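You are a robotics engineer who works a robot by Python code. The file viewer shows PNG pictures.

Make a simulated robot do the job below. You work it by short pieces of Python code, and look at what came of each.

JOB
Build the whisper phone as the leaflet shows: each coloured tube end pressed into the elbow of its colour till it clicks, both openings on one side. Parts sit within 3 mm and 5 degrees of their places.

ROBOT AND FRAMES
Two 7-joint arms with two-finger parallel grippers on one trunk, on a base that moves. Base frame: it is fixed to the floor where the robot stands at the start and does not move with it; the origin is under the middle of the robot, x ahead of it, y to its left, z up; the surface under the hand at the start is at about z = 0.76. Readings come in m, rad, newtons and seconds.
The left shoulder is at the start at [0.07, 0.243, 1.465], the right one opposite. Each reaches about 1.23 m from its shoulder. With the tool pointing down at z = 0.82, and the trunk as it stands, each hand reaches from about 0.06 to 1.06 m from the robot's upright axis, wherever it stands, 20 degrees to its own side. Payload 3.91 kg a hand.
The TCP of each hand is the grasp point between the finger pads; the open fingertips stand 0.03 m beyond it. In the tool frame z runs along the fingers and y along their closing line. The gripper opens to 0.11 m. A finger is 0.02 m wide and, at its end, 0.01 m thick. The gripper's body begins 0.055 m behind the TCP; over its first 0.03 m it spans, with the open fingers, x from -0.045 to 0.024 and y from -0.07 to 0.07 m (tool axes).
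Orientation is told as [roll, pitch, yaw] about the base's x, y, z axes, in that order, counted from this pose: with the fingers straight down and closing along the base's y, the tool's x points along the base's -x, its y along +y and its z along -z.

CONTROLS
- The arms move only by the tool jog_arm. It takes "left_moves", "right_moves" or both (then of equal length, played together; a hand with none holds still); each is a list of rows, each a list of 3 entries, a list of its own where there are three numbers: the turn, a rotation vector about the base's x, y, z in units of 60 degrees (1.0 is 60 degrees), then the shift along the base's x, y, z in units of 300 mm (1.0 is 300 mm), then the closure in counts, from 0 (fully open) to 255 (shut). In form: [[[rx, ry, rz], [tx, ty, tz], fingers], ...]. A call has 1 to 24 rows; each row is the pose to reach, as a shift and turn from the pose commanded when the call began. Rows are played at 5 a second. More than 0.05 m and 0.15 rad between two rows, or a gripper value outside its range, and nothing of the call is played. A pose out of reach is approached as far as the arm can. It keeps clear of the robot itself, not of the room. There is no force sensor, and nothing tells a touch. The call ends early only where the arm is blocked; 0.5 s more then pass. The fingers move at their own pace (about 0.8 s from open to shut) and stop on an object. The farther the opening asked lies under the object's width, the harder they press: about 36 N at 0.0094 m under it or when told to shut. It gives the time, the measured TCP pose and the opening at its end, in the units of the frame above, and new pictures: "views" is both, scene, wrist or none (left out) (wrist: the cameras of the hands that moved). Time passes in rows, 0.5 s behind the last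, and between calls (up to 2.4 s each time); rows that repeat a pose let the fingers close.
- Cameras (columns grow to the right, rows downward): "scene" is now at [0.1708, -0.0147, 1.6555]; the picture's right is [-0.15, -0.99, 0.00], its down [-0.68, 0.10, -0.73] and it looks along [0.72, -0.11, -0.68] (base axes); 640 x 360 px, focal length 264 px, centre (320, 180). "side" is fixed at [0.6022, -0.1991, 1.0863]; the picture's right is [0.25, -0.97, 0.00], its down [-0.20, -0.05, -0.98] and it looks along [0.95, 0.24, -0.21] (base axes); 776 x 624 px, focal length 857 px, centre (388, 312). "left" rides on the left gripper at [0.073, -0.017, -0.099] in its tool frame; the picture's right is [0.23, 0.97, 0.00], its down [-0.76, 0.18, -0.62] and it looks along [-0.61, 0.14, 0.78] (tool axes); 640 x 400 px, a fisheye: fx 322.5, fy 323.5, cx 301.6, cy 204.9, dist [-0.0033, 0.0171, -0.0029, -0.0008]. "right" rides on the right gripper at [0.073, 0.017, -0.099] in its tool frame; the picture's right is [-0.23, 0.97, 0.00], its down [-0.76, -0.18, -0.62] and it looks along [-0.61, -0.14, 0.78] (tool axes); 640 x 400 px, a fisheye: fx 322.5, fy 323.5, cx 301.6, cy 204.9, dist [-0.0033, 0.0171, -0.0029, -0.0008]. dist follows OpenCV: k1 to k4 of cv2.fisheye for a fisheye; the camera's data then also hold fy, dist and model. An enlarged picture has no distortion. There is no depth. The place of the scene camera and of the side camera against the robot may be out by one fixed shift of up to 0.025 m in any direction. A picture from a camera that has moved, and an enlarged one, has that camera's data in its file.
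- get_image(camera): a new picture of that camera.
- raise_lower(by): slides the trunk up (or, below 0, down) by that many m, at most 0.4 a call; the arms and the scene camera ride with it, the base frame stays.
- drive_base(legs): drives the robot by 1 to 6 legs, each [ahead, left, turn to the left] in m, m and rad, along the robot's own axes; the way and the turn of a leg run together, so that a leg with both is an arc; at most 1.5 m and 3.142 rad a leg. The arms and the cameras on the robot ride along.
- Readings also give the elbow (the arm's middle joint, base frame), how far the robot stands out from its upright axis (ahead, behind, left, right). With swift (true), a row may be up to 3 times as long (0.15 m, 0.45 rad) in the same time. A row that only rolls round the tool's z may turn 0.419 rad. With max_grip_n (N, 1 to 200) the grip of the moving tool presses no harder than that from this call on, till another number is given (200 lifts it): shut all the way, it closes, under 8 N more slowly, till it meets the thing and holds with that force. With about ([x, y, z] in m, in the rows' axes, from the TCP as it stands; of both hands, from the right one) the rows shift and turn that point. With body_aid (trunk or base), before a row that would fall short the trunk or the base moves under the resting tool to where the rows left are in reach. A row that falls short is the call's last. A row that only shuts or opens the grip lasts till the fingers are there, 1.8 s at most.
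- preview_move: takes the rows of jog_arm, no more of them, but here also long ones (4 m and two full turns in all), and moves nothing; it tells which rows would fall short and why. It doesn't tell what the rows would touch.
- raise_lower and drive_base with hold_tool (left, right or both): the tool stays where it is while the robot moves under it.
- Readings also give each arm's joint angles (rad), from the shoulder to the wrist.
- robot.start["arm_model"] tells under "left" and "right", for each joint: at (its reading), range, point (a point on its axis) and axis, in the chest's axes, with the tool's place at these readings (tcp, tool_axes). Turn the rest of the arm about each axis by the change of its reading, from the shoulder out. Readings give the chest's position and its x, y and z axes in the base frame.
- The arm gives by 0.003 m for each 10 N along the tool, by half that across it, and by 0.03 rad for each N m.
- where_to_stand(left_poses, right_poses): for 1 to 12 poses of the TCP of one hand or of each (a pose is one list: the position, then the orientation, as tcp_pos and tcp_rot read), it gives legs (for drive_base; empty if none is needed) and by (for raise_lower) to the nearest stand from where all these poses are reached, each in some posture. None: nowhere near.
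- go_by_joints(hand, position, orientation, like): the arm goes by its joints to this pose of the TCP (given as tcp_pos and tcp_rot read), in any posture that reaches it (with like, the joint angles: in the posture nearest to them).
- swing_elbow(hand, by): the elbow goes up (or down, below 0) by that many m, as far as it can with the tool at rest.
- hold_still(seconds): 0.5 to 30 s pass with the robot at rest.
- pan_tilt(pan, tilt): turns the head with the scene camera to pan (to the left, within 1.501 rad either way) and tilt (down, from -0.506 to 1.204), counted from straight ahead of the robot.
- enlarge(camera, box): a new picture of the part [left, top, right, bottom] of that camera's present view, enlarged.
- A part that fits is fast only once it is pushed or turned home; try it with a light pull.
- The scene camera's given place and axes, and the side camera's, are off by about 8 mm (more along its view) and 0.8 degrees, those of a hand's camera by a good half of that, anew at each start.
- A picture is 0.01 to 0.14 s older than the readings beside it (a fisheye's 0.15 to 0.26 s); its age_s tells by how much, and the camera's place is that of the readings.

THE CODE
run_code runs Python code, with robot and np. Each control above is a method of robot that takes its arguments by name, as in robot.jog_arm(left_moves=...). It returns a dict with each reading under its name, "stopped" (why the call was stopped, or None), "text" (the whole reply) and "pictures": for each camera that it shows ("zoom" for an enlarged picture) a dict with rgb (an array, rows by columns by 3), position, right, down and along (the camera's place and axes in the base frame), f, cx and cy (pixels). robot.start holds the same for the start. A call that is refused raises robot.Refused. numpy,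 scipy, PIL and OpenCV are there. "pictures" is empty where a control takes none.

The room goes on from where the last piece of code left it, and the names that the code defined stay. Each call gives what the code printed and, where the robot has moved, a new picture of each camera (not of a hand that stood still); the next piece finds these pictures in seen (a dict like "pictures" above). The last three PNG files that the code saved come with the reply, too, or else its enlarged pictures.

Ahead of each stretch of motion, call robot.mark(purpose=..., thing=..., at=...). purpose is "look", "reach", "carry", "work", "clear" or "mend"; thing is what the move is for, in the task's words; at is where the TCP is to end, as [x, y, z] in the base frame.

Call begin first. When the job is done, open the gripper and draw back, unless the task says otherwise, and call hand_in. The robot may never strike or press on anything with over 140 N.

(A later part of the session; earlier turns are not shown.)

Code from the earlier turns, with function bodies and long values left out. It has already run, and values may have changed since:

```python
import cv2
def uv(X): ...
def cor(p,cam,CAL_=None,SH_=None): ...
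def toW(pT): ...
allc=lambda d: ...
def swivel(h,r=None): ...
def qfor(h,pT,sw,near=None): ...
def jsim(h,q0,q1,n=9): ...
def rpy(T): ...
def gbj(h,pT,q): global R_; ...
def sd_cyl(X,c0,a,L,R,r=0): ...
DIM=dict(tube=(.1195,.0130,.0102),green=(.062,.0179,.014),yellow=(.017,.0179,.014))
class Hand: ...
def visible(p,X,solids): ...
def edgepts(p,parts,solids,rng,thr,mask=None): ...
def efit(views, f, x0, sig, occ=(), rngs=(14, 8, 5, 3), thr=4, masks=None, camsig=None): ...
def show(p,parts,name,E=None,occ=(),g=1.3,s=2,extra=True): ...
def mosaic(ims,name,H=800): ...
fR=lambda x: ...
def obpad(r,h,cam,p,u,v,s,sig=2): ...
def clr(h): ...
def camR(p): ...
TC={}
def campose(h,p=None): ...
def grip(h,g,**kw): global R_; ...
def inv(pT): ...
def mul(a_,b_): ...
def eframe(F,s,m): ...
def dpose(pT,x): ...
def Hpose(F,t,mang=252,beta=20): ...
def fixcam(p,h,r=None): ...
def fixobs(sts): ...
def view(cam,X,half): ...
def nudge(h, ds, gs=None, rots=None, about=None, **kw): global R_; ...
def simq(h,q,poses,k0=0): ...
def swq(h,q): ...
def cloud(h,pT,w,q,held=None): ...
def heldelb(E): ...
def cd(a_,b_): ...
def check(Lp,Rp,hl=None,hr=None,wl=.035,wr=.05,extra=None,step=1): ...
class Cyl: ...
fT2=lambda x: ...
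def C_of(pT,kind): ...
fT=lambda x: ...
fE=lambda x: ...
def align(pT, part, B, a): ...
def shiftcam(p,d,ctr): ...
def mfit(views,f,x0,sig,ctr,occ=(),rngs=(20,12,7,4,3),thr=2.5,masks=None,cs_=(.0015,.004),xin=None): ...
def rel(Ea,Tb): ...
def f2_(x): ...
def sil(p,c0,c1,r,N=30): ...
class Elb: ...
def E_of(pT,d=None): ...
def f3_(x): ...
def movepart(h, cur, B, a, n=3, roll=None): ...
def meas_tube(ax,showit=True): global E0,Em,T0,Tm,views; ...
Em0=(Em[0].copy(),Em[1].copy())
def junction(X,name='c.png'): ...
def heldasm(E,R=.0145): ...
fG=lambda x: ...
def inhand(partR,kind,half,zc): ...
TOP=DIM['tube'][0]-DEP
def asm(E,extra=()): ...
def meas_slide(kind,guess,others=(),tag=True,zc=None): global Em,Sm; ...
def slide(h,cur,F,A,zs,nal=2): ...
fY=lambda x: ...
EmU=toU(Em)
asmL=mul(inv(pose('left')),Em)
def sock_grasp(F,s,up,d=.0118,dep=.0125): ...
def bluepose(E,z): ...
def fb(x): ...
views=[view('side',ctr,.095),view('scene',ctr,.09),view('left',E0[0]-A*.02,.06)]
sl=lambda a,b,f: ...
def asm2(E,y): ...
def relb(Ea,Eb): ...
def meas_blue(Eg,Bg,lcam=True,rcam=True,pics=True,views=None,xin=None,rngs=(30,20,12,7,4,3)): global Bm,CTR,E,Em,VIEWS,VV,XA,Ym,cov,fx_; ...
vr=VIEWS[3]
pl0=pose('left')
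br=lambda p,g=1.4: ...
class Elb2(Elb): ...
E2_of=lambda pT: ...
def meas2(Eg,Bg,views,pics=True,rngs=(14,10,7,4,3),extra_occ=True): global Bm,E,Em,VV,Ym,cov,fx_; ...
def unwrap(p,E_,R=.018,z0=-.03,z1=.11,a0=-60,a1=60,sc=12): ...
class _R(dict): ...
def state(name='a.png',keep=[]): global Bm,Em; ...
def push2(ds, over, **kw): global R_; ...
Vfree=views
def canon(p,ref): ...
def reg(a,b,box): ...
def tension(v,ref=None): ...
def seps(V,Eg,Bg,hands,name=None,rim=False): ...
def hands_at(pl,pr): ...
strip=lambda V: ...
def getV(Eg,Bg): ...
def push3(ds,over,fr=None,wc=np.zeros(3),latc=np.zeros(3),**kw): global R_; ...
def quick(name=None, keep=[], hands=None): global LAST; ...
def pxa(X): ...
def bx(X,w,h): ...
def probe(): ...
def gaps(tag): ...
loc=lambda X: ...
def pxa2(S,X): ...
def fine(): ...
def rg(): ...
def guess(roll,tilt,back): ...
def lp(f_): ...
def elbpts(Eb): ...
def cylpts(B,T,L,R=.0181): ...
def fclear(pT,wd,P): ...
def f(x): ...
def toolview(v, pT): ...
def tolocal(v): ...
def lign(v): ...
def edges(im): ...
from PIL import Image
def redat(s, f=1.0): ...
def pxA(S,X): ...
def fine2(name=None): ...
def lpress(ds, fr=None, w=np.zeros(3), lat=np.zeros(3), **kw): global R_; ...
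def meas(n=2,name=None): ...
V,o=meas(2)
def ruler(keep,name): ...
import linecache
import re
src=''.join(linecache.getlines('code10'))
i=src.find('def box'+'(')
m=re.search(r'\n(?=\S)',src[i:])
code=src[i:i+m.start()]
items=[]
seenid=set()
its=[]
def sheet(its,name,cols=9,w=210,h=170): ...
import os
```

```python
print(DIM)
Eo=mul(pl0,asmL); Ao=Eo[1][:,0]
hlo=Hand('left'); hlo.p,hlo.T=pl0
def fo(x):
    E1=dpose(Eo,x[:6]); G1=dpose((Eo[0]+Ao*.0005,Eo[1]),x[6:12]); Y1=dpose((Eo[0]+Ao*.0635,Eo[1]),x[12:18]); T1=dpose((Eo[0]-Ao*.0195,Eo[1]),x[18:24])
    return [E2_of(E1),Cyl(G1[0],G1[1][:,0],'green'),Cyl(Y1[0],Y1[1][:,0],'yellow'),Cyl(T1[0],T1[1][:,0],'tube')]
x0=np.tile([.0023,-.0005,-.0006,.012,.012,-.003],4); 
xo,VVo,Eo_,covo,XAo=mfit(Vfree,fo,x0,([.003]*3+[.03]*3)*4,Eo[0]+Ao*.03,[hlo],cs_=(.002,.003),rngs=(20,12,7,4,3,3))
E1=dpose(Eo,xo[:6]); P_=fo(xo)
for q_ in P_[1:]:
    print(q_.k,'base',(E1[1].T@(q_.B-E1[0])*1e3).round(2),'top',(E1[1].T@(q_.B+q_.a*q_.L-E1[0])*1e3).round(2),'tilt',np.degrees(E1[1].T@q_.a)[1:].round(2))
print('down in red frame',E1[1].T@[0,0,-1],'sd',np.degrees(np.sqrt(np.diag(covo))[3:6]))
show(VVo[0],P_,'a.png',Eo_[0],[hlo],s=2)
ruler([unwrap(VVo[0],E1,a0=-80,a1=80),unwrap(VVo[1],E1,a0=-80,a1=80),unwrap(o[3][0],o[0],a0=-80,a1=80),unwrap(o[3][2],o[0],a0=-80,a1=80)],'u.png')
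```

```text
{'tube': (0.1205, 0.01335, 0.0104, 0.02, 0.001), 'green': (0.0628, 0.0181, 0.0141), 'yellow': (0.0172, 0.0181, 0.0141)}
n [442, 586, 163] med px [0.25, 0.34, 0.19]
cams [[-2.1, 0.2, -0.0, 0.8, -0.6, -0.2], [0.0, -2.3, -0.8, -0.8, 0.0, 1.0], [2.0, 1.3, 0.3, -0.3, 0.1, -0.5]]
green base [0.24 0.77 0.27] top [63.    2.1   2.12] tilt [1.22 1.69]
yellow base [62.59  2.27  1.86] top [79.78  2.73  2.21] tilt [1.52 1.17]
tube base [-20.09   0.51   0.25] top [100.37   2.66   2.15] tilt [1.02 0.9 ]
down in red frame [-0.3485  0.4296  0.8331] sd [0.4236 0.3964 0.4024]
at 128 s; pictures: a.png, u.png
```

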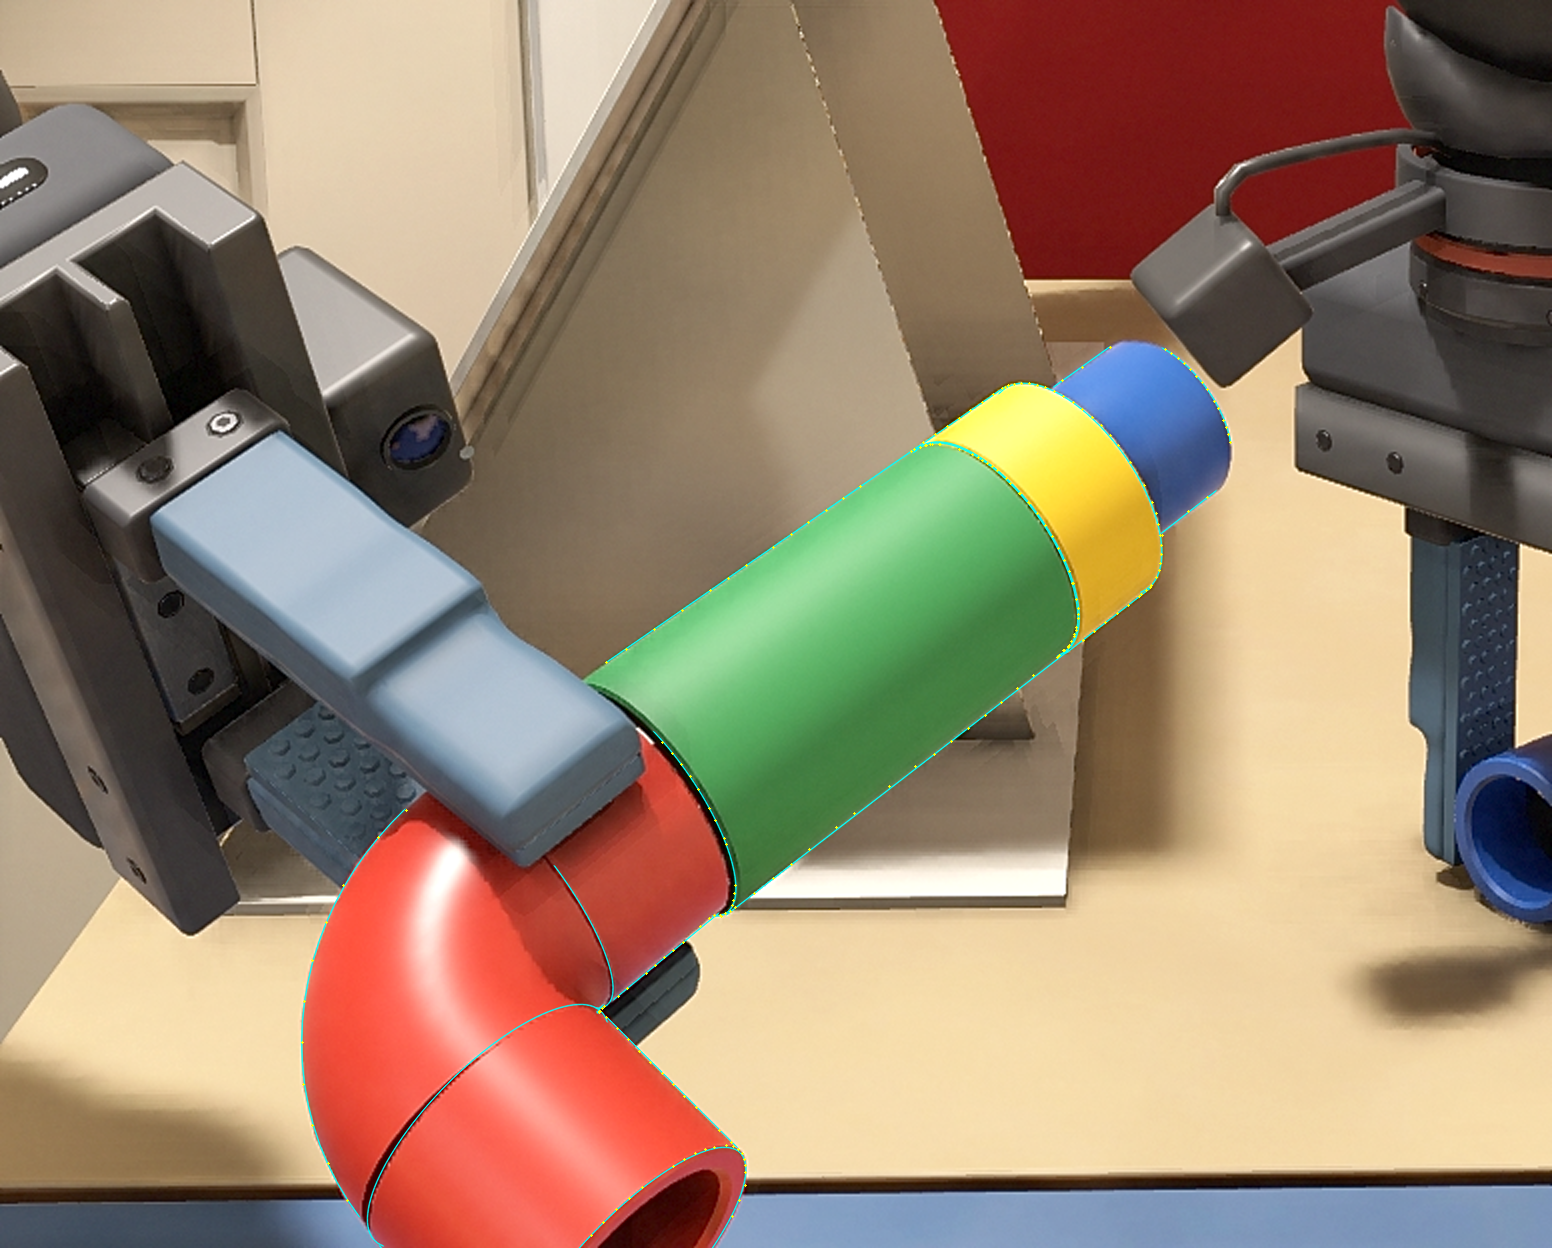

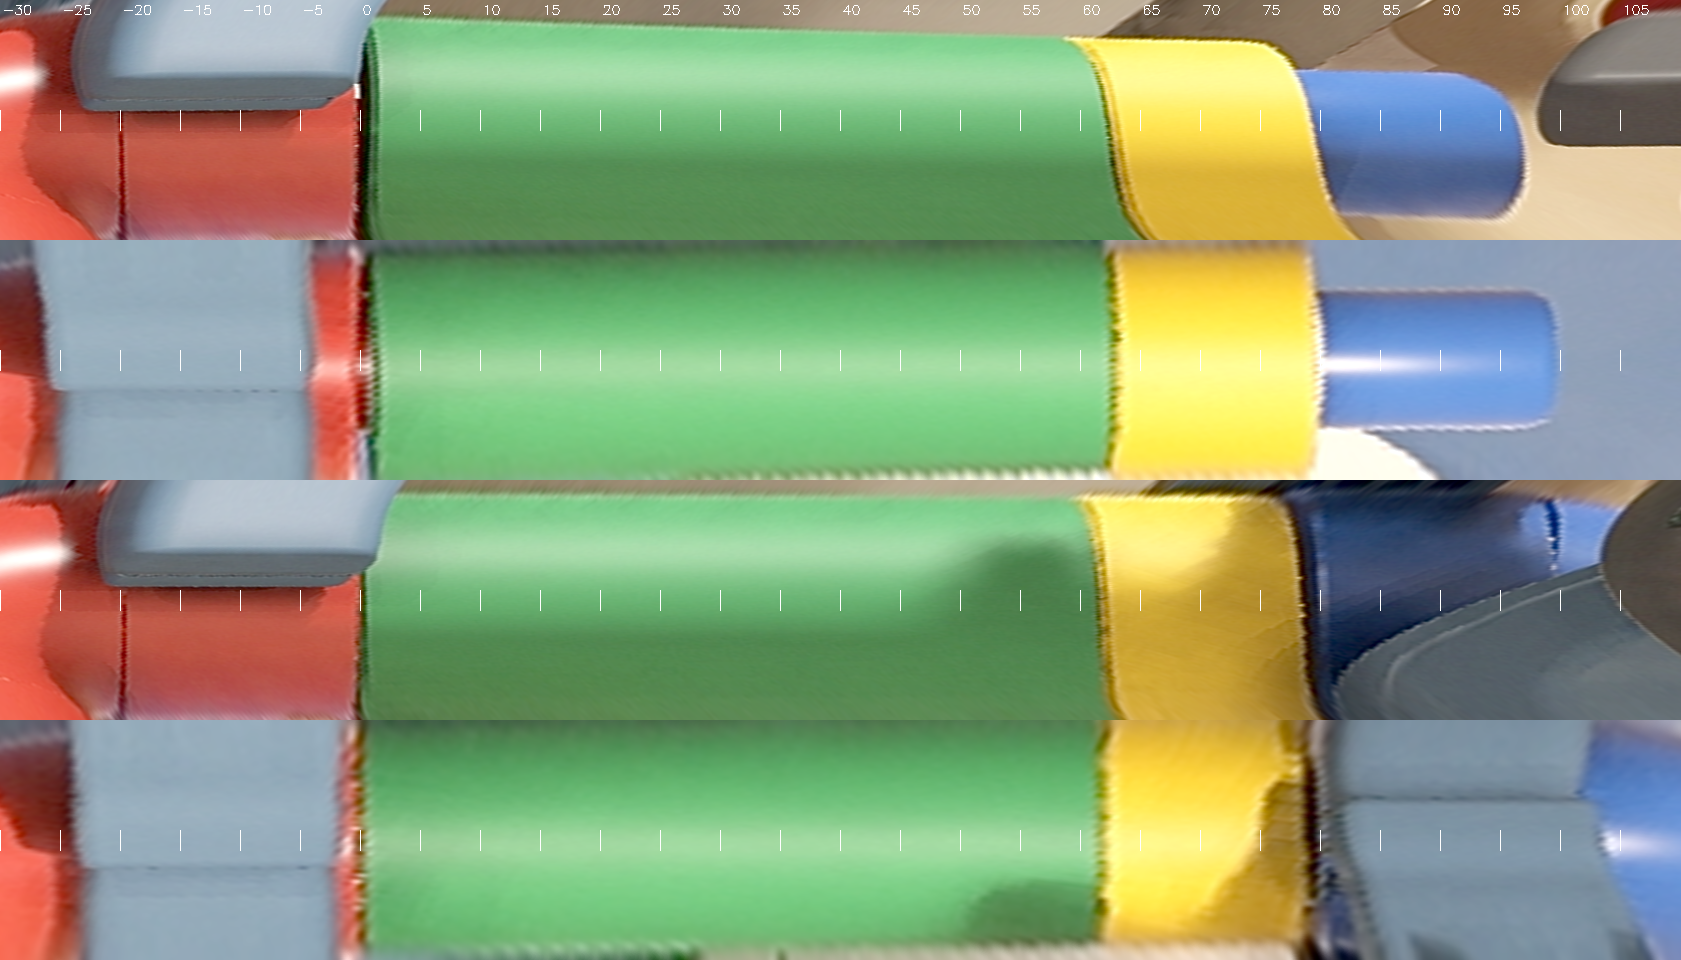

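```python
ks=sorted([k for k in linecache.cache if re.fullmatch(r'code\d+',k)],key=lambda s:int(s[4:]))
print(ks[0],ks[-1],len(ks))
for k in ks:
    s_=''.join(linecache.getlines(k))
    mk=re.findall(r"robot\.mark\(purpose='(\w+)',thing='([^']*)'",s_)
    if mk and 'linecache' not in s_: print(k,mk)
```

```text
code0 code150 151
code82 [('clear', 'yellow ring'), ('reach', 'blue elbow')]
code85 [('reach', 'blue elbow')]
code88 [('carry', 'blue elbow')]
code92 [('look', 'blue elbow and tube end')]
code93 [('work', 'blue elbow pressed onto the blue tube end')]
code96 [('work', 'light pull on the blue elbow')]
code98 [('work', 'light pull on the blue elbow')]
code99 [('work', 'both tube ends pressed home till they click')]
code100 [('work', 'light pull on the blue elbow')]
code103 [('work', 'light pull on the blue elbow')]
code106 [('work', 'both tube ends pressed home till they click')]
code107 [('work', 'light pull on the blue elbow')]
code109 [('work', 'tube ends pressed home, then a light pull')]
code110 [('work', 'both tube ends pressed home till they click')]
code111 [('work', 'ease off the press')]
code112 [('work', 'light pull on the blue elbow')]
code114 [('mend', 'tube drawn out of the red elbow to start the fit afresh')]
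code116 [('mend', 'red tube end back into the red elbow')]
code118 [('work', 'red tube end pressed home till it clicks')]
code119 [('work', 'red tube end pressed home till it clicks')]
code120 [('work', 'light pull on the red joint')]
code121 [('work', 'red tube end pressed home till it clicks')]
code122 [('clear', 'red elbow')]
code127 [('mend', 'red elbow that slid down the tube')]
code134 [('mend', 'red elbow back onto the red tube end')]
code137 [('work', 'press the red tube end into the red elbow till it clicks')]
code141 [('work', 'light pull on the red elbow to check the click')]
at 128 s; pictures: none, as the robot has not moved
```

```python
fs=sorted(os.listdir('pics'),key=lambda f:os.path.getmtime('pics/'+f)); print(len(fs)); print(fs[:12],fs[-12:])
```

```text
1944
['213_right.png', '669_zoom.json', '011_zoom.png', '424_side.png', '321_left.json', '001_scene.png', '408_zoom.png', '643_side.png', '366_zoom.png', '576_scene.json', '221_right.png', '629_side.json'] ['532_side.png', '542_side.png', '668_side.json', '092_scene.json', '664_side.png', '131_zoom.json', '363_scene.json', '241_side.png', '279_left.json', '510_side.png', '545_zoom.json', '085_scene.json']
at 128 s; pictures: none, as the robot has not moved
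```

```python
import json
pn=sorted(f for f in fs if f.endswith('.png')); print(len(pn))
print(open('pics/366_zoom.json').read()[:600])
its=[(f[:-4],np.array(Image.open('pics/'+f).convert('RGB'))) for f in pn if 130<=int(f[:3])<=400 and 'zoom' in f and f[3]=='_']
print(len(its)); sheet(its[:120],'s1.png',cols=12,w=160,h=130)
```

```text
972
{"position": [0.9129, -0.0663, 1.0031], "right": [0.5118, 0.6906, 0.5111], "down": [0.2361, -0.685, 0.6892], "along": [0.826, -0.2321, -0.5136], "f": 613.5, "cx": 351.5, "cy": 514.4, "age_s": 0.262}
111
at 128 s; pictures: s1.png
```

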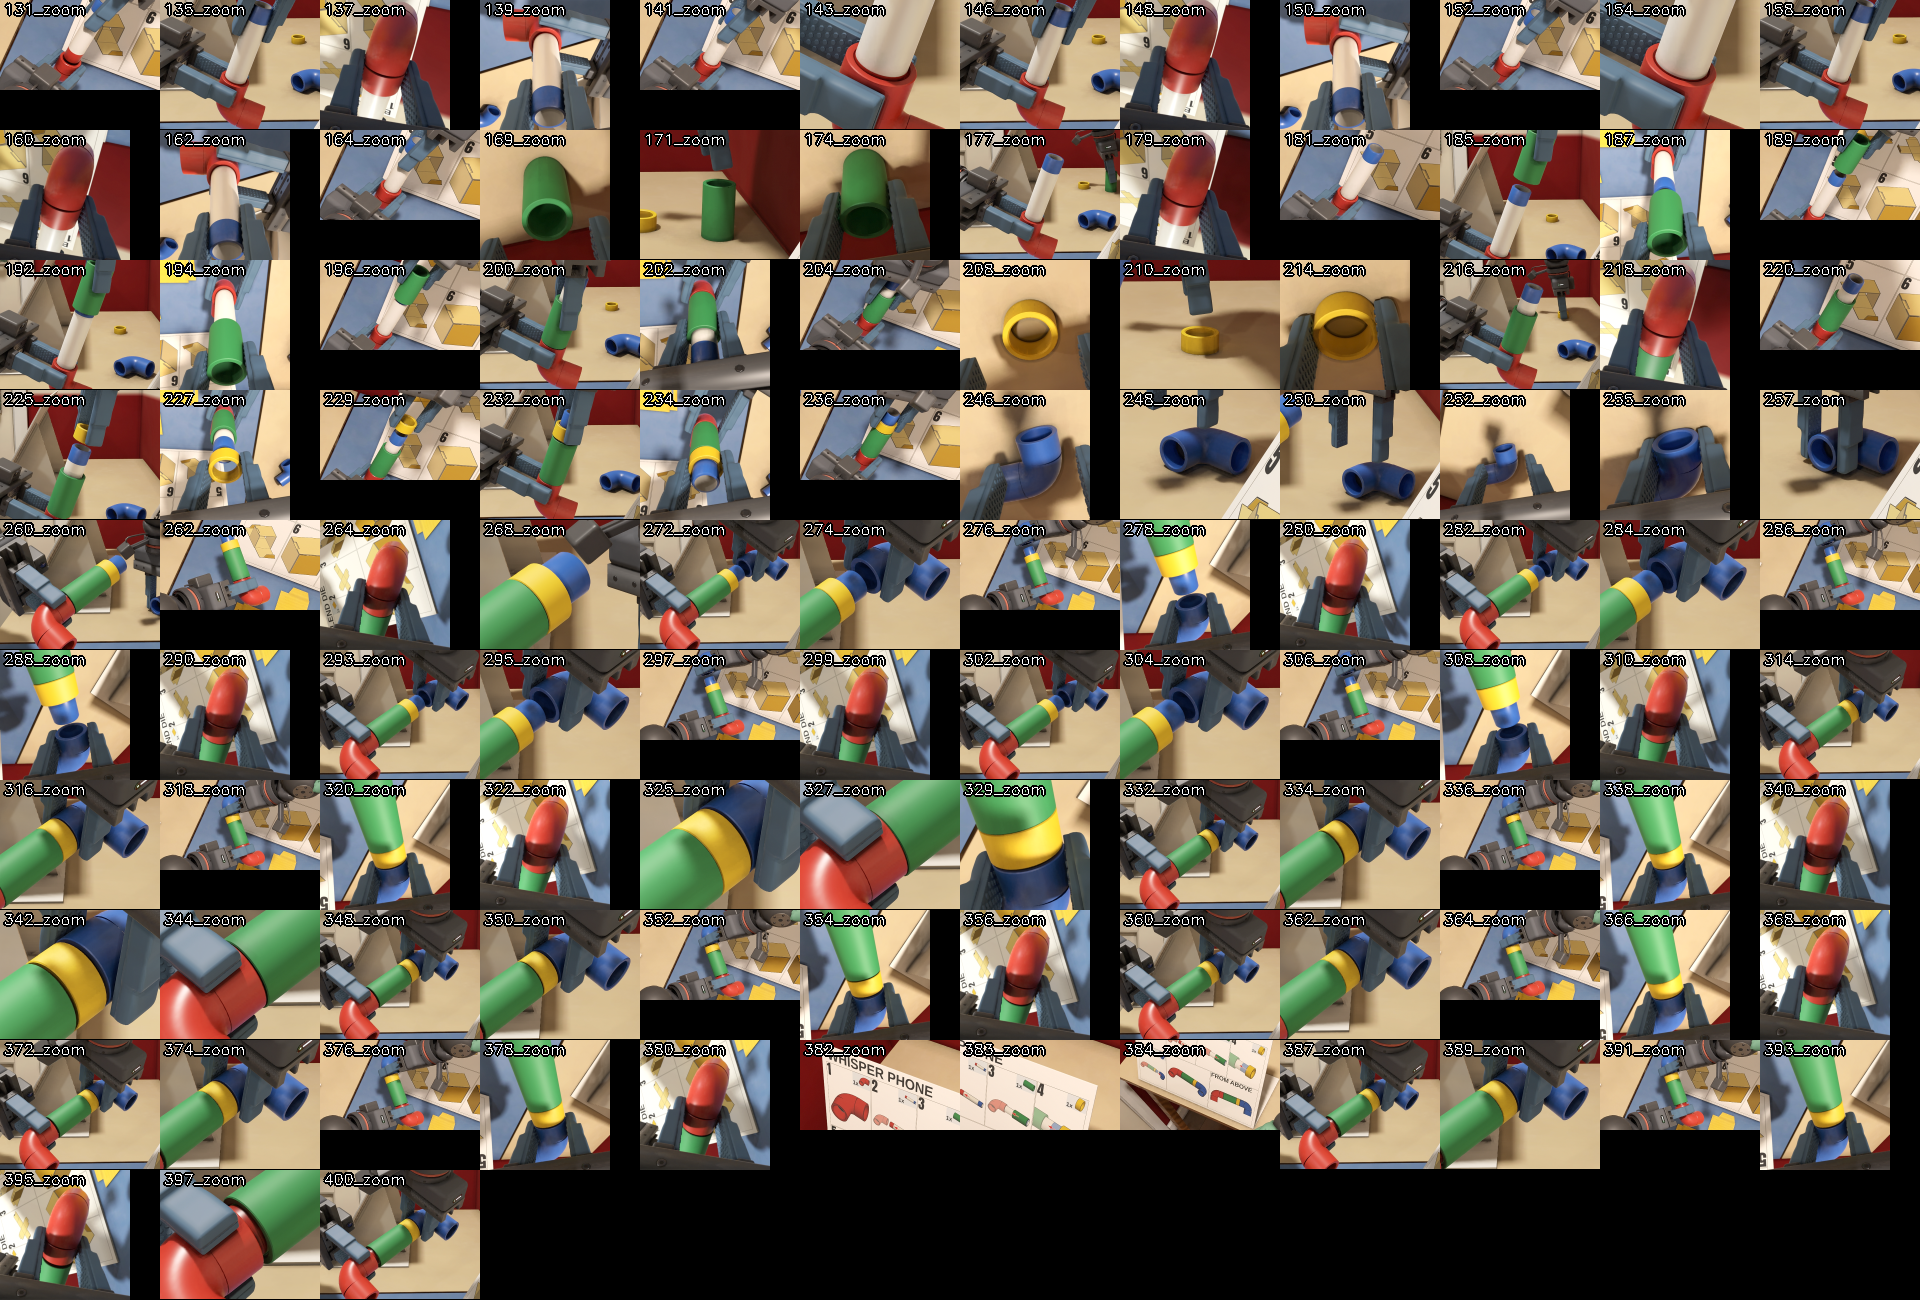

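```python
def loadp(n,cam):
    j=json.load(open(f'pics/{n}_zoom.json')); p={k:(np.array(v) if isinstance(v,list) else v) for k,v in j.items()}; p['rgb']=np.array(Image.open(f'pics/{n}_zoom.png').convert('RGB'))
    raw=fixcam(p,cam) if cam in TC else p; c=cor(raw,cam); c['raw']=raw; c['cam']=cam; return c
PS={n:loadp(n,'side') for n in (135,143,146,154,158,177,185,192,200,216,225,232,260)}
refj=PS[154]
row=[]
for n in (135,146,158,177,185,192):
    im_=br({'rgb':canon(PS[n],refj)},1.3)[130:560,170:790].copy(); cv2.putText(im_,str(n),(10,30),0,1,(0,0,0),2); row.append(im_)
Image.fromarray(np.vstack([np.hstack(row[:3]),np.hstack(row[3:])])).save('a.png')
PL={n:loadp(n,'left') for n in (137,148,160,179,218,264)}
row=[]
for n in PL:
    im_=br(PL[n],1.3).copy(); cv2.putText(im_,str(n),(10,30),0,1,(0,0,0),2); row.append(im_)
Image.fromarray(np.vstack([np.hstack(row[:3]),np.hstack(row[3:])])).save('b.png')
```

```text
at 128 s; pictures: a.png, b.png
```

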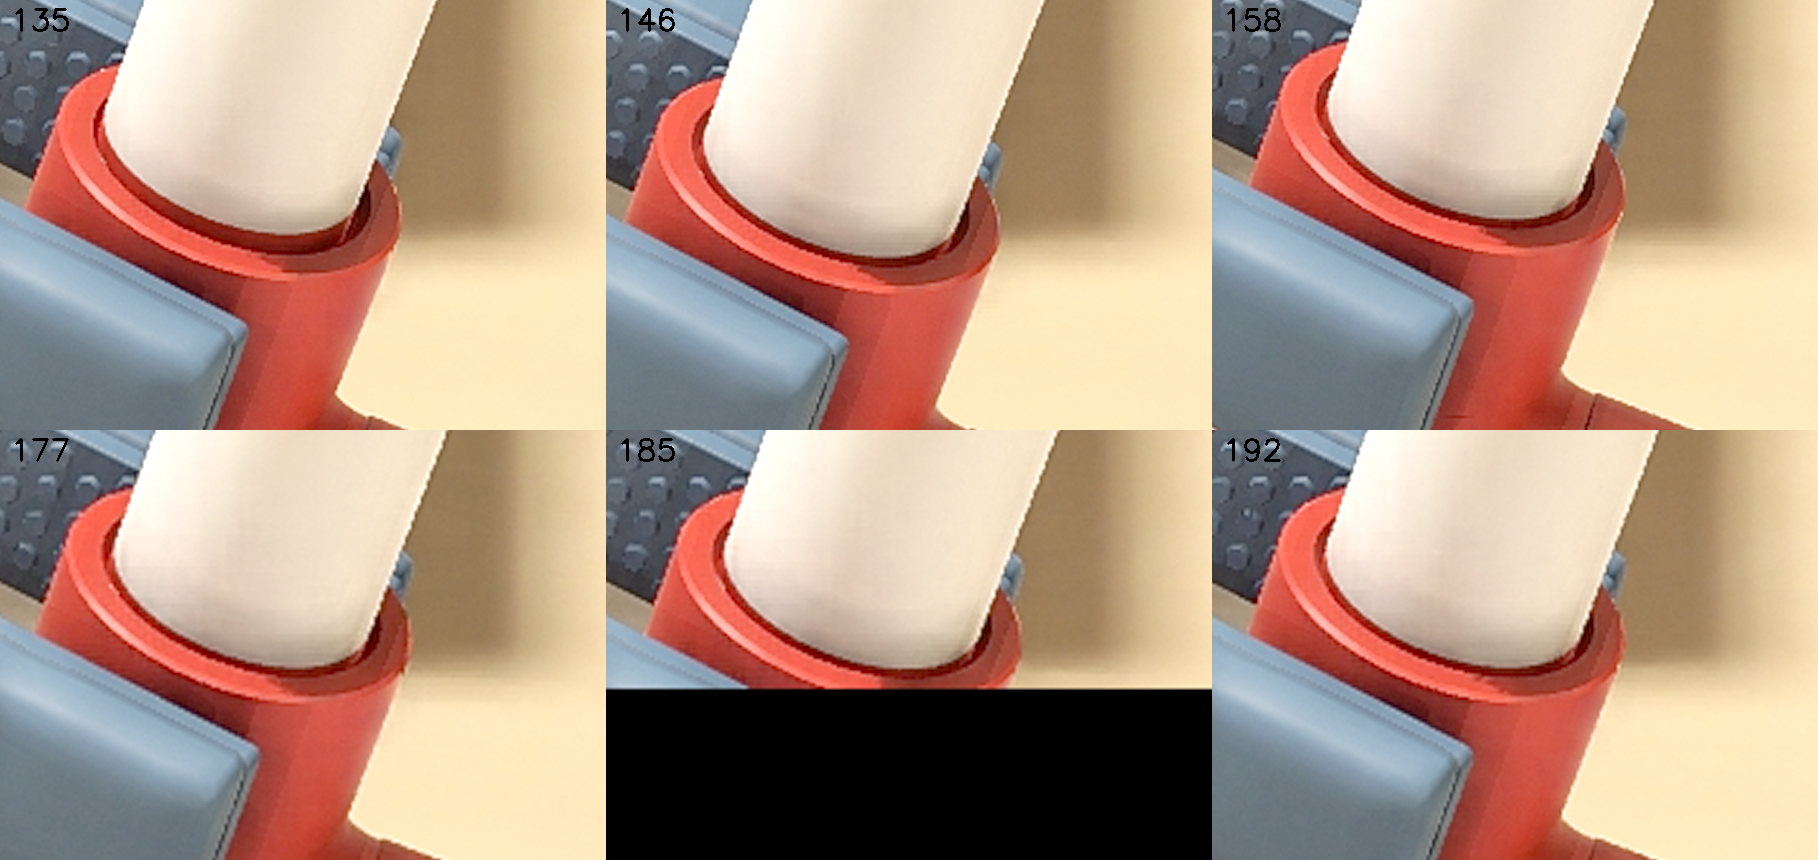

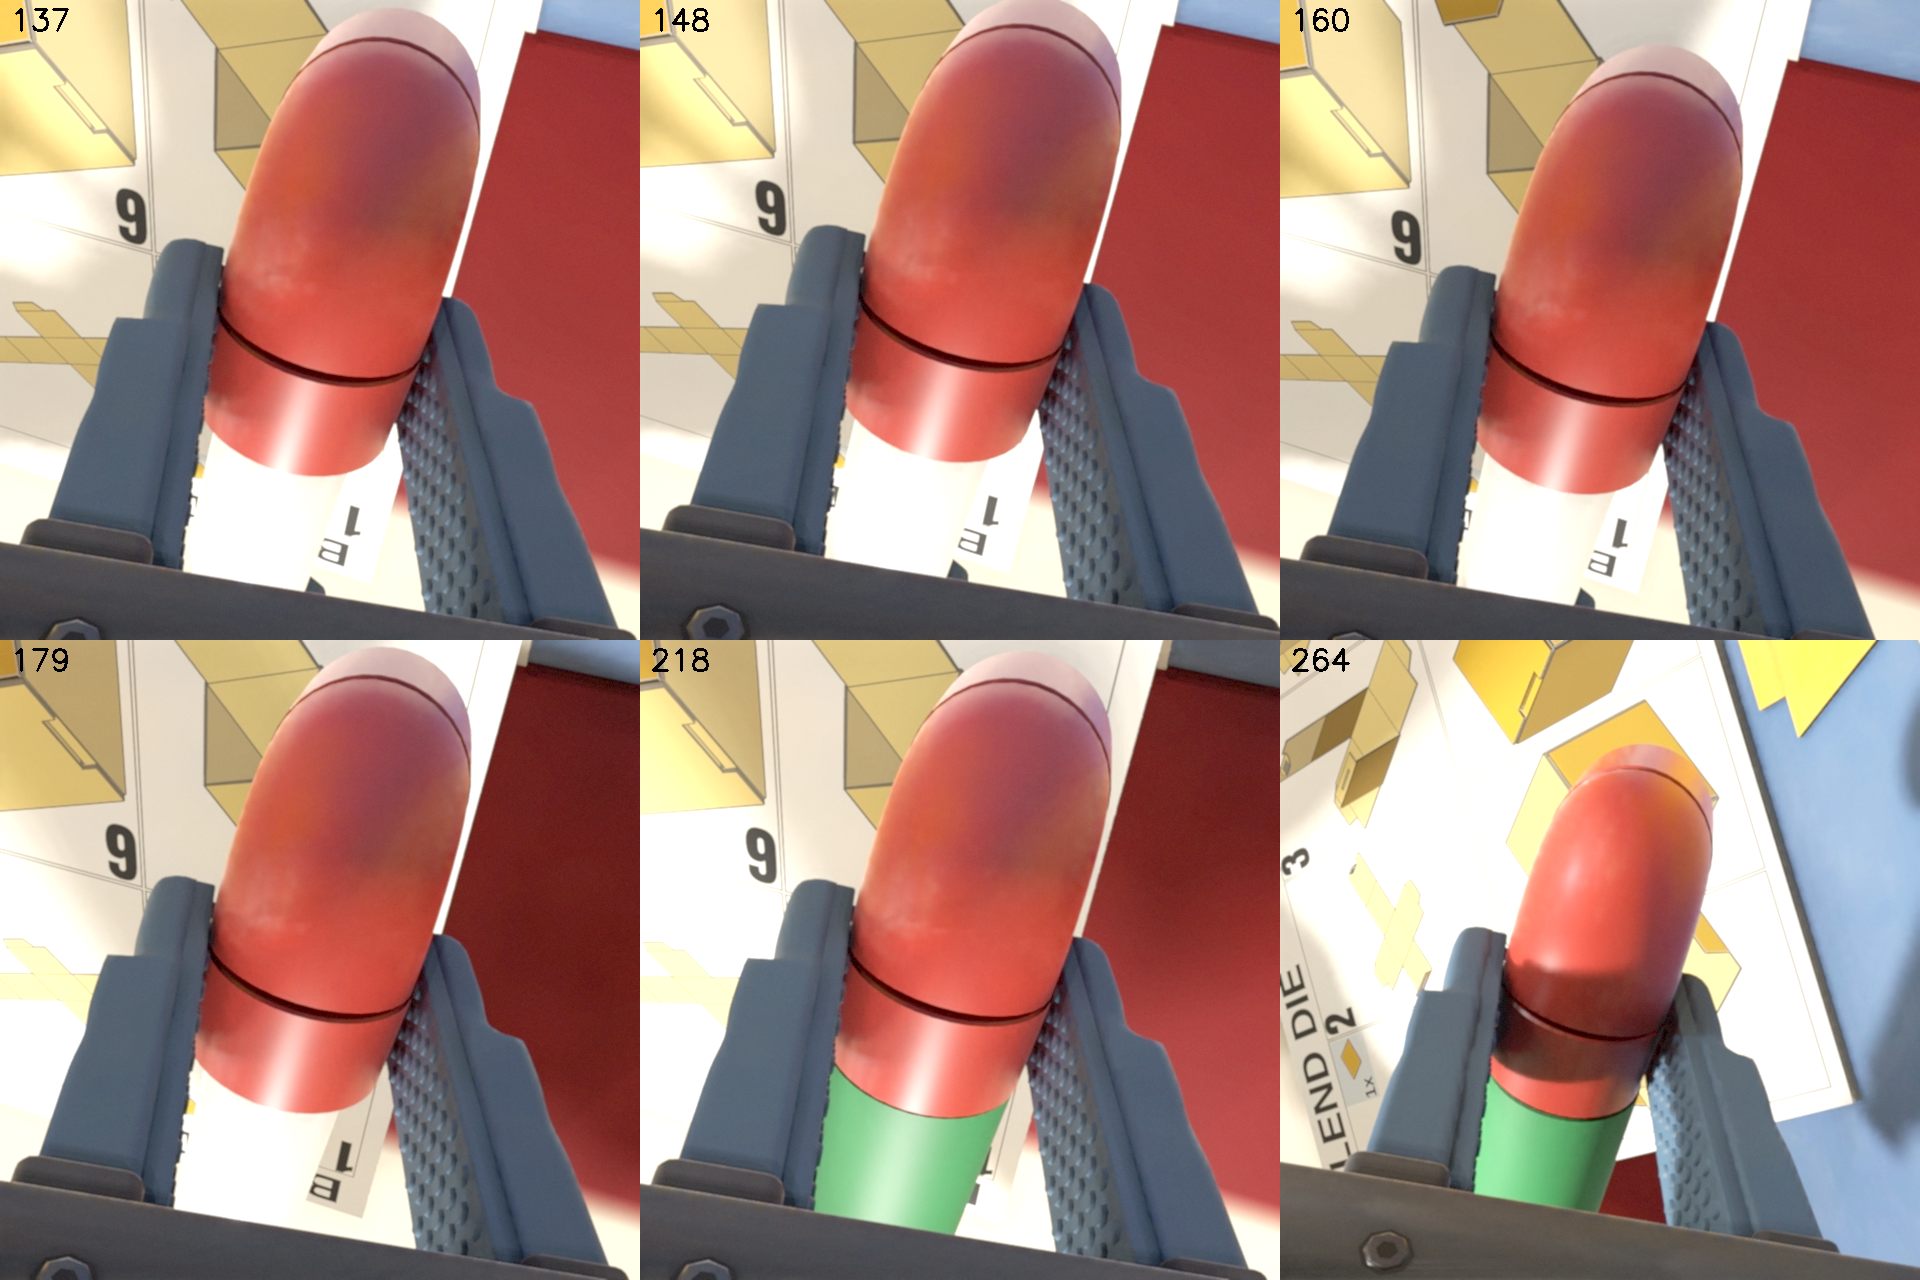

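```python
def fit_old(ns,E0_,kinds,name=None):
    vs_=[loadp(n,c) for n,c in ns]; A_=E0_[1][:,0]; offs={'green':.0003,'yellow':.0632,'tube':-.020}
    h_=Hand('left'); h_.p,h_.T=mul(E0_,inv(asmL)); h_.w=.0347
    def f_(x):
        E1=dpose(E0_,x[:6]); P=[E2_of(E1)]
        for i,k in enumerate(kinds):
            G=dpose((E1[0]+E1[1][:,0]*offs[k],E1[1]),x[6+6*i:12+6*i]); P.append(Cyl(G[0],G[1][:,0],k))
        return P
    n_=len(kinds); x,VV_,E_,cov,_=mfit(vs_,f_,np.zeros(6+6*n_),[.003]*3+[.03]*3+([.001]*3+[.04]*3)*n_,E0_[0]+A_*.03,[h_],cs_=(.002,.003),rngs=(20,12,7,4,3,3))
    E1=dpose(E0_,x[:6]); P=f_(x)
    for q_ in P[1:]: print(' ',q_.k,'base',(E1[1].T@(q_.B-E1[0])*1e3).round(2),'top',(E1[1].T@(q_.B+q_.a*q_.L-E1[0])*1e3).round(2),'tilt',np.degrees(E1[1].T@q_.a)[1:].round(2))
    print('  down',E1[1].T@[0,0,-1])
    return show(VV_[0],P,name,E_[0],[h_],s=1),E1
Eold=toW(EmU) if abs(EmU[1][2,0])>.8 else Em0
print(Eold,Em0)
i1,Ea=fit_old([(177,'side'),(179,'left'),(181,'scene')],Em0,['tube'])
i2,Eb_=fit_old([(216,'side'),(218,'left'),(220,'scene')],Ea,['green','tube'])
i3,Ec_=fit_old([(225,'side'),(218,'left'),(229,'scene')],Ea,['green','tube'])
Image.fromarray(np.hstack([i1,i2])).save('a.png')
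```

```text
(array([ 0.9906, -0.0787,  0.8842]), array([[-0.0133,  0.1359,  0.9906],
       [-0.3445, -0.9307,  0.123 ],
       [ 0.9387, -0.3396,  0.0591]])) (array([ 0.9903, -0.0784,  0.8846]), array([[-0.0111,  0.1222,  0.9924],
       [-0.3558, -0.9281,  0.1103],
       [ 0.9345, -0.3518,  0.0538]]))
numpy/_core/fromnumeric.py:3860: RuntimeWarning: Mean of empty slice.
  return _methods._mean(a, axis=axis, dtype=dtype,
numpy/_core/_methods.py:144: RuntimeWarning: invalid value encountered in scalar divide
  ret = ret.dtype.type(ret / rcount)
n [417, 0, 297] med px [0.19, nan, 0.11]
cams [[-0.7, 1.0, -0.5, 0.3, 0.3, 0.1], [0.0, 0.0, 0.0, 0.0, 0.0, 0.0], [0.5, -1.0, 0.4, -0.2, -0.3, -0.1]]
  tube base [-19.72   0.05   0.01] top [100.77   0.06  -0.75] tilt [ 0.01 -0.36]
  down [-0.9379  0.3427 -0.0531]
n [482, 0, 385] med px [0.22, nan, 0.21]
cams [[-0.9, 0.5, -0.9, 0.6, 0.1, 0.0], [0.0, 0.0, 0.0, 0.0, 0.0, 0.0], [0.9, -0.4, 1.2, -0.6, -0.0, -0.0]]
  green base [-0.    0.42  0.05] top [62.8   0.77  0.01] tilt [ 0.32 -0.04]
  tube base [-19.67   0.06   0.02] top [100.83   0.28   0.03] tilt [0.1  0.01]
  down [-0.9393  0.3382 -0.0574]
n [363, 0, 318] med px [0.19, nan, 0.32]
cams [[-1.2, 0.5, -0.7, -0.3, 0.6, 0.2], [0.0, 0.0, 0.0, 0.0, 0.0, 0.0], [0.9, -0.3, 1.1, 0.3, -0.6, -0.2]]
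  green base [-0.2   0.53  0.33] top [62.59  0.29 -0.37] tilt [-0.22 -0.64]
  tube base [-19.57  -0.08   0.03] top [100.92  -0.23   0.27] tilt [-0.07  0.11]
  down [-0.9377  0.3426 -0.0585]
at 128 s; pictures: a.png
```

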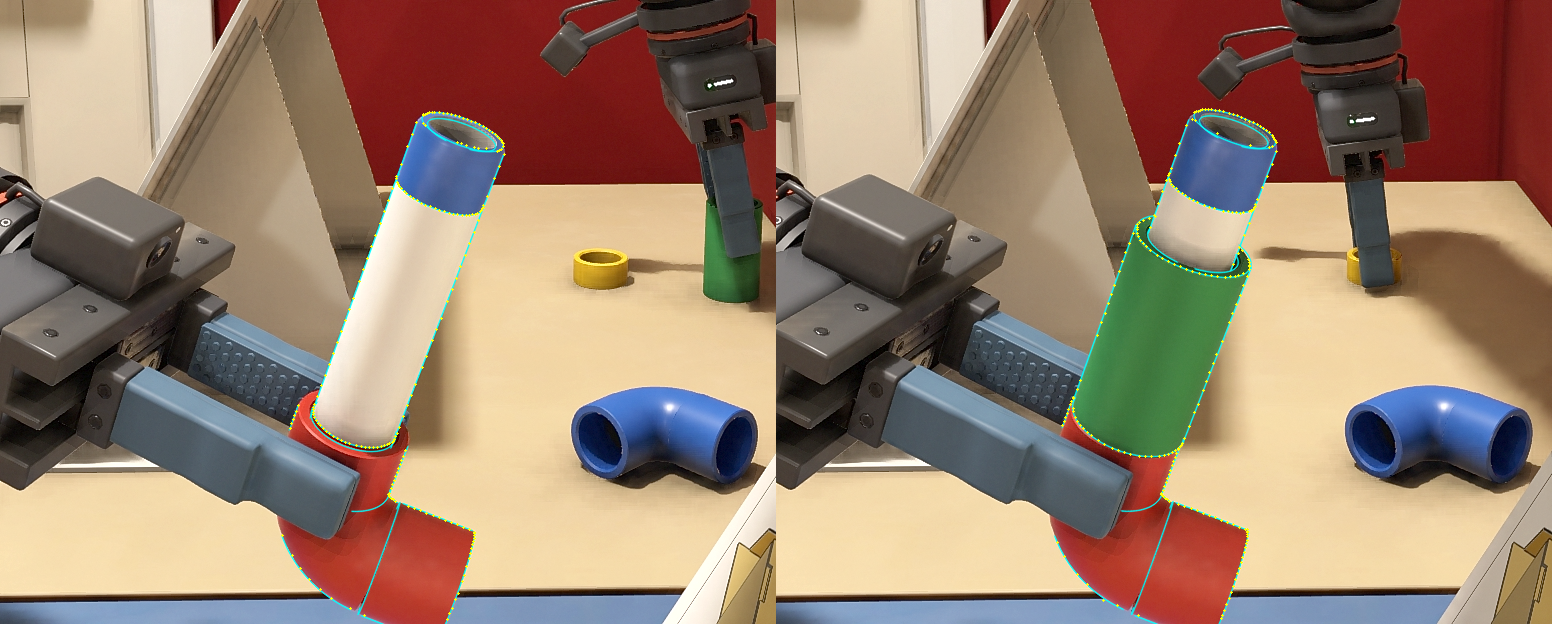

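```python
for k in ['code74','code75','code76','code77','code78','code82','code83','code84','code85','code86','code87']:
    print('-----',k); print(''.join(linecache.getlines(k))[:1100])
its=[(f[:-4],np.array(Image.open('pics/'+f).convert('RGB'))) for f in pn if 222<=int(f[:3])<=270 and f[3]=='_' and ('zoom' not in f)]
print([k for k,_ in its]); sheet([x for x in its if 'side' in x[0] or 'left' in x[0]],'s1.png',cols=5,w=388,h=312)
```

```text
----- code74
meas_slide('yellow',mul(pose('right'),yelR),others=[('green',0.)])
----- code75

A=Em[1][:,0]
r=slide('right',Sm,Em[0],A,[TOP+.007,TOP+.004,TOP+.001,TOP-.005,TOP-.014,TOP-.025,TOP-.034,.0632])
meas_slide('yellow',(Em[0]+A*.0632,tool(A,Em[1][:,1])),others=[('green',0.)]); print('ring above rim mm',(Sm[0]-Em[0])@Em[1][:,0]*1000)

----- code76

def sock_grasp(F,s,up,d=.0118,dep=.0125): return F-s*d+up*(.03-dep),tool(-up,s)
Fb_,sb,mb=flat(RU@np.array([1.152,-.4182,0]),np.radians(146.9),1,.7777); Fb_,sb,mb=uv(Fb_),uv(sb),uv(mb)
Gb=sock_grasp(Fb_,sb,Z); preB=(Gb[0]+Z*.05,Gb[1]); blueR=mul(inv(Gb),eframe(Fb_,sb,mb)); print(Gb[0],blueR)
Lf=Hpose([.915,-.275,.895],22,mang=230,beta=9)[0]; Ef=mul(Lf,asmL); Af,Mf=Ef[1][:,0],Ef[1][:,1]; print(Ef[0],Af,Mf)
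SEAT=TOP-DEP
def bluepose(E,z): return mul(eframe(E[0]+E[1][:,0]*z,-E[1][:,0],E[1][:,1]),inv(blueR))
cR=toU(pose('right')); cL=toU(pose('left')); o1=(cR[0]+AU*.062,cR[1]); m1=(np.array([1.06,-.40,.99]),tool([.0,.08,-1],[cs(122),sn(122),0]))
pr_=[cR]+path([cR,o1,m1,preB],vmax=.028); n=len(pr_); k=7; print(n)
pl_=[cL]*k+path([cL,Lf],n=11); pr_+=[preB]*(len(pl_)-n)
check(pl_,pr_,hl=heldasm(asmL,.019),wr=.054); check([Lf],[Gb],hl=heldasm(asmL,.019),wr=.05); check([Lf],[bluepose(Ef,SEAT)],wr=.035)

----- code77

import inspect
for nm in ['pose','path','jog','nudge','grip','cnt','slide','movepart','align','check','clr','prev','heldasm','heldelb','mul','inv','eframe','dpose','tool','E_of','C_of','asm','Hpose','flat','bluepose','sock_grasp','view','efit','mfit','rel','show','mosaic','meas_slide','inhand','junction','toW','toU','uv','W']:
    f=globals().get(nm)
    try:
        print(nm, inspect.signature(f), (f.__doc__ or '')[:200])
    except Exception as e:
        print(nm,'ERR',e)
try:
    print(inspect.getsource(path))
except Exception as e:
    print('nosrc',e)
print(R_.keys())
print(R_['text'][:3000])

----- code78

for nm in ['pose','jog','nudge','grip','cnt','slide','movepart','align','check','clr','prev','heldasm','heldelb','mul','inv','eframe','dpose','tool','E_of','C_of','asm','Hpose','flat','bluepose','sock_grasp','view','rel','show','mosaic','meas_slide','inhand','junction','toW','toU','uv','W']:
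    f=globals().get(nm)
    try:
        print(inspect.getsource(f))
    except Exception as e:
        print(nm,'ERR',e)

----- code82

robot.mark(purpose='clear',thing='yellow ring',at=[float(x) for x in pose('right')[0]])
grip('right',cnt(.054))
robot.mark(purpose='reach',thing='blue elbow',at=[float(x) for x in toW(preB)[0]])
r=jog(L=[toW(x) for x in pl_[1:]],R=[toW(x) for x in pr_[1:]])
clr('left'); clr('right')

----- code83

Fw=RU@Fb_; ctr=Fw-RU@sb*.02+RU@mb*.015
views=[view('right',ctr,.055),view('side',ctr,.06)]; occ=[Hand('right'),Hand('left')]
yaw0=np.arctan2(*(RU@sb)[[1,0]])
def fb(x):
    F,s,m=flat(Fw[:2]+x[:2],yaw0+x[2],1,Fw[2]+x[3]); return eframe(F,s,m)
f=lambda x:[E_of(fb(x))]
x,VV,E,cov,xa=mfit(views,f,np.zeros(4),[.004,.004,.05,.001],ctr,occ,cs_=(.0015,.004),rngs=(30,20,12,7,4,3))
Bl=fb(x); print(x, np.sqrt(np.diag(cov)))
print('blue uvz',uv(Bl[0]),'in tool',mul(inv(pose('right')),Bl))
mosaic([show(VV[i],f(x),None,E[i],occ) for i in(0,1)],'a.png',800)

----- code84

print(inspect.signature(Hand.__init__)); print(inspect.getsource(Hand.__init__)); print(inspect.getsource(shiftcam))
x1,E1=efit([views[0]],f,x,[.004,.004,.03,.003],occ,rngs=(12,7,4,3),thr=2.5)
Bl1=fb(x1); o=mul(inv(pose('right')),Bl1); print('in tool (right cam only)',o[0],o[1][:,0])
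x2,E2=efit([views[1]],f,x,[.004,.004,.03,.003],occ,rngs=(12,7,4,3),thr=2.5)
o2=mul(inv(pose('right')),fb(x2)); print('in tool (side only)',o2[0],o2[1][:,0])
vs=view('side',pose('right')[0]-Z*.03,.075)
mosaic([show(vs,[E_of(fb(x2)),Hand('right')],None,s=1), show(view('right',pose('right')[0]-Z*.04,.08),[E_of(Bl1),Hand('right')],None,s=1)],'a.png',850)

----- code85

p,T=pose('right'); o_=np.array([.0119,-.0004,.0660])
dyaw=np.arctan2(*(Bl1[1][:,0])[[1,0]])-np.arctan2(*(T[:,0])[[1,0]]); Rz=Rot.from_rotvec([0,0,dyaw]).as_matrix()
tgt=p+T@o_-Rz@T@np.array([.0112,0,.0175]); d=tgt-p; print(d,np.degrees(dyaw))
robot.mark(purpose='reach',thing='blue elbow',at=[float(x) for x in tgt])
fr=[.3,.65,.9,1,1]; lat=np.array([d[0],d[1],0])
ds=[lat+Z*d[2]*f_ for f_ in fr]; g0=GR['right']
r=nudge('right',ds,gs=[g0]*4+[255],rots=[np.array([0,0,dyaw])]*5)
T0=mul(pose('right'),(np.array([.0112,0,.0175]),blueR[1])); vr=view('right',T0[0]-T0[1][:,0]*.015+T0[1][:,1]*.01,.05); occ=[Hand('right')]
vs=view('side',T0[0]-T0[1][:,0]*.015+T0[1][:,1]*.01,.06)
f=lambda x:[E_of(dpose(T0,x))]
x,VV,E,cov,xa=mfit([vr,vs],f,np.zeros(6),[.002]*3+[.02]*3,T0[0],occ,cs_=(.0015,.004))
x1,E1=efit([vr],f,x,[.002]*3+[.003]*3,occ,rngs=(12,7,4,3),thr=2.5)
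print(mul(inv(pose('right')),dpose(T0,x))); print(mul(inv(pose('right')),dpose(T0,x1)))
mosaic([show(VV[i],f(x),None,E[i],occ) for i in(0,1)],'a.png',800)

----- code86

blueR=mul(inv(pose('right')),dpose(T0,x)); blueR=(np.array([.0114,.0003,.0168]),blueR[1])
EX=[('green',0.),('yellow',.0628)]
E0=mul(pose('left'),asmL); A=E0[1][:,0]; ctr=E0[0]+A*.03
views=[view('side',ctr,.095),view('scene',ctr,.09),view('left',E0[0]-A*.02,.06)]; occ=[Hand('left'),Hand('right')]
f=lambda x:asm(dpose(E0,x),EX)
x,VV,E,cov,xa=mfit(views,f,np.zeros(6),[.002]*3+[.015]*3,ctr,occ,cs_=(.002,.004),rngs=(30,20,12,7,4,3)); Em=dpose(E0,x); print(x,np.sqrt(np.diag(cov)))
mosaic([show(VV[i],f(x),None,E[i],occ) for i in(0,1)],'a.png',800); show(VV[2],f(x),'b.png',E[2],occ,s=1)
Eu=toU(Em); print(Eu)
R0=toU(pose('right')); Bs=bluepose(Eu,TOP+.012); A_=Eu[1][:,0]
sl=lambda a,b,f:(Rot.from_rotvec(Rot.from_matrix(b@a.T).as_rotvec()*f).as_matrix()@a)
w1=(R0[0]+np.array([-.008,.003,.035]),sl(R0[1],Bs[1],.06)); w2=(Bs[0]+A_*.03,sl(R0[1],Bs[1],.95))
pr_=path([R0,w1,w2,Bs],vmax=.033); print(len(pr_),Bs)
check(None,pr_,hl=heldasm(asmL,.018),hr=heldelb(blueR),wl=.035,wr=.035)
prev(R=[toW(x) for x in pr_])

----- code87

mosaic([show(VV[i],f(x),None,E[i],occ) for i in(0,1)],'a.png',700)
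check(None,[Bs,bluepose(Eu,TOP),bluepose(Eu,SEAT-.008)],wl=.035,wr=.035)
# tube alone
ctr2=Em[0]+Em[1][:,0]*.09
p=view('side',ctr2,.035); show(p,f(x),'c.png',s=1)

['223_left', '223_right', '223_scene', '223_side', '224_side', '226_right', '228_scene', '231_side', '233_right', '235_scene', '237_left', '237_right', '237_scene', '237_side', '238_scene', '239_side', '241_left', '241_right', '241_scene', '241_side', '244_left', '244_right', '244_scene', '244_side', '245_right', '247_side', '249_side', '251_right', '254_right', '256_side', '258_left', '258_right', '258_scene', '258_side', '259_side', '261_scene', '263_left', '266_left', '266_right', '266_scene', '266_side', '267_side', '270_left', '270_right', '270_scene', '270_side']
at 128 s; pictures: s1.png
```

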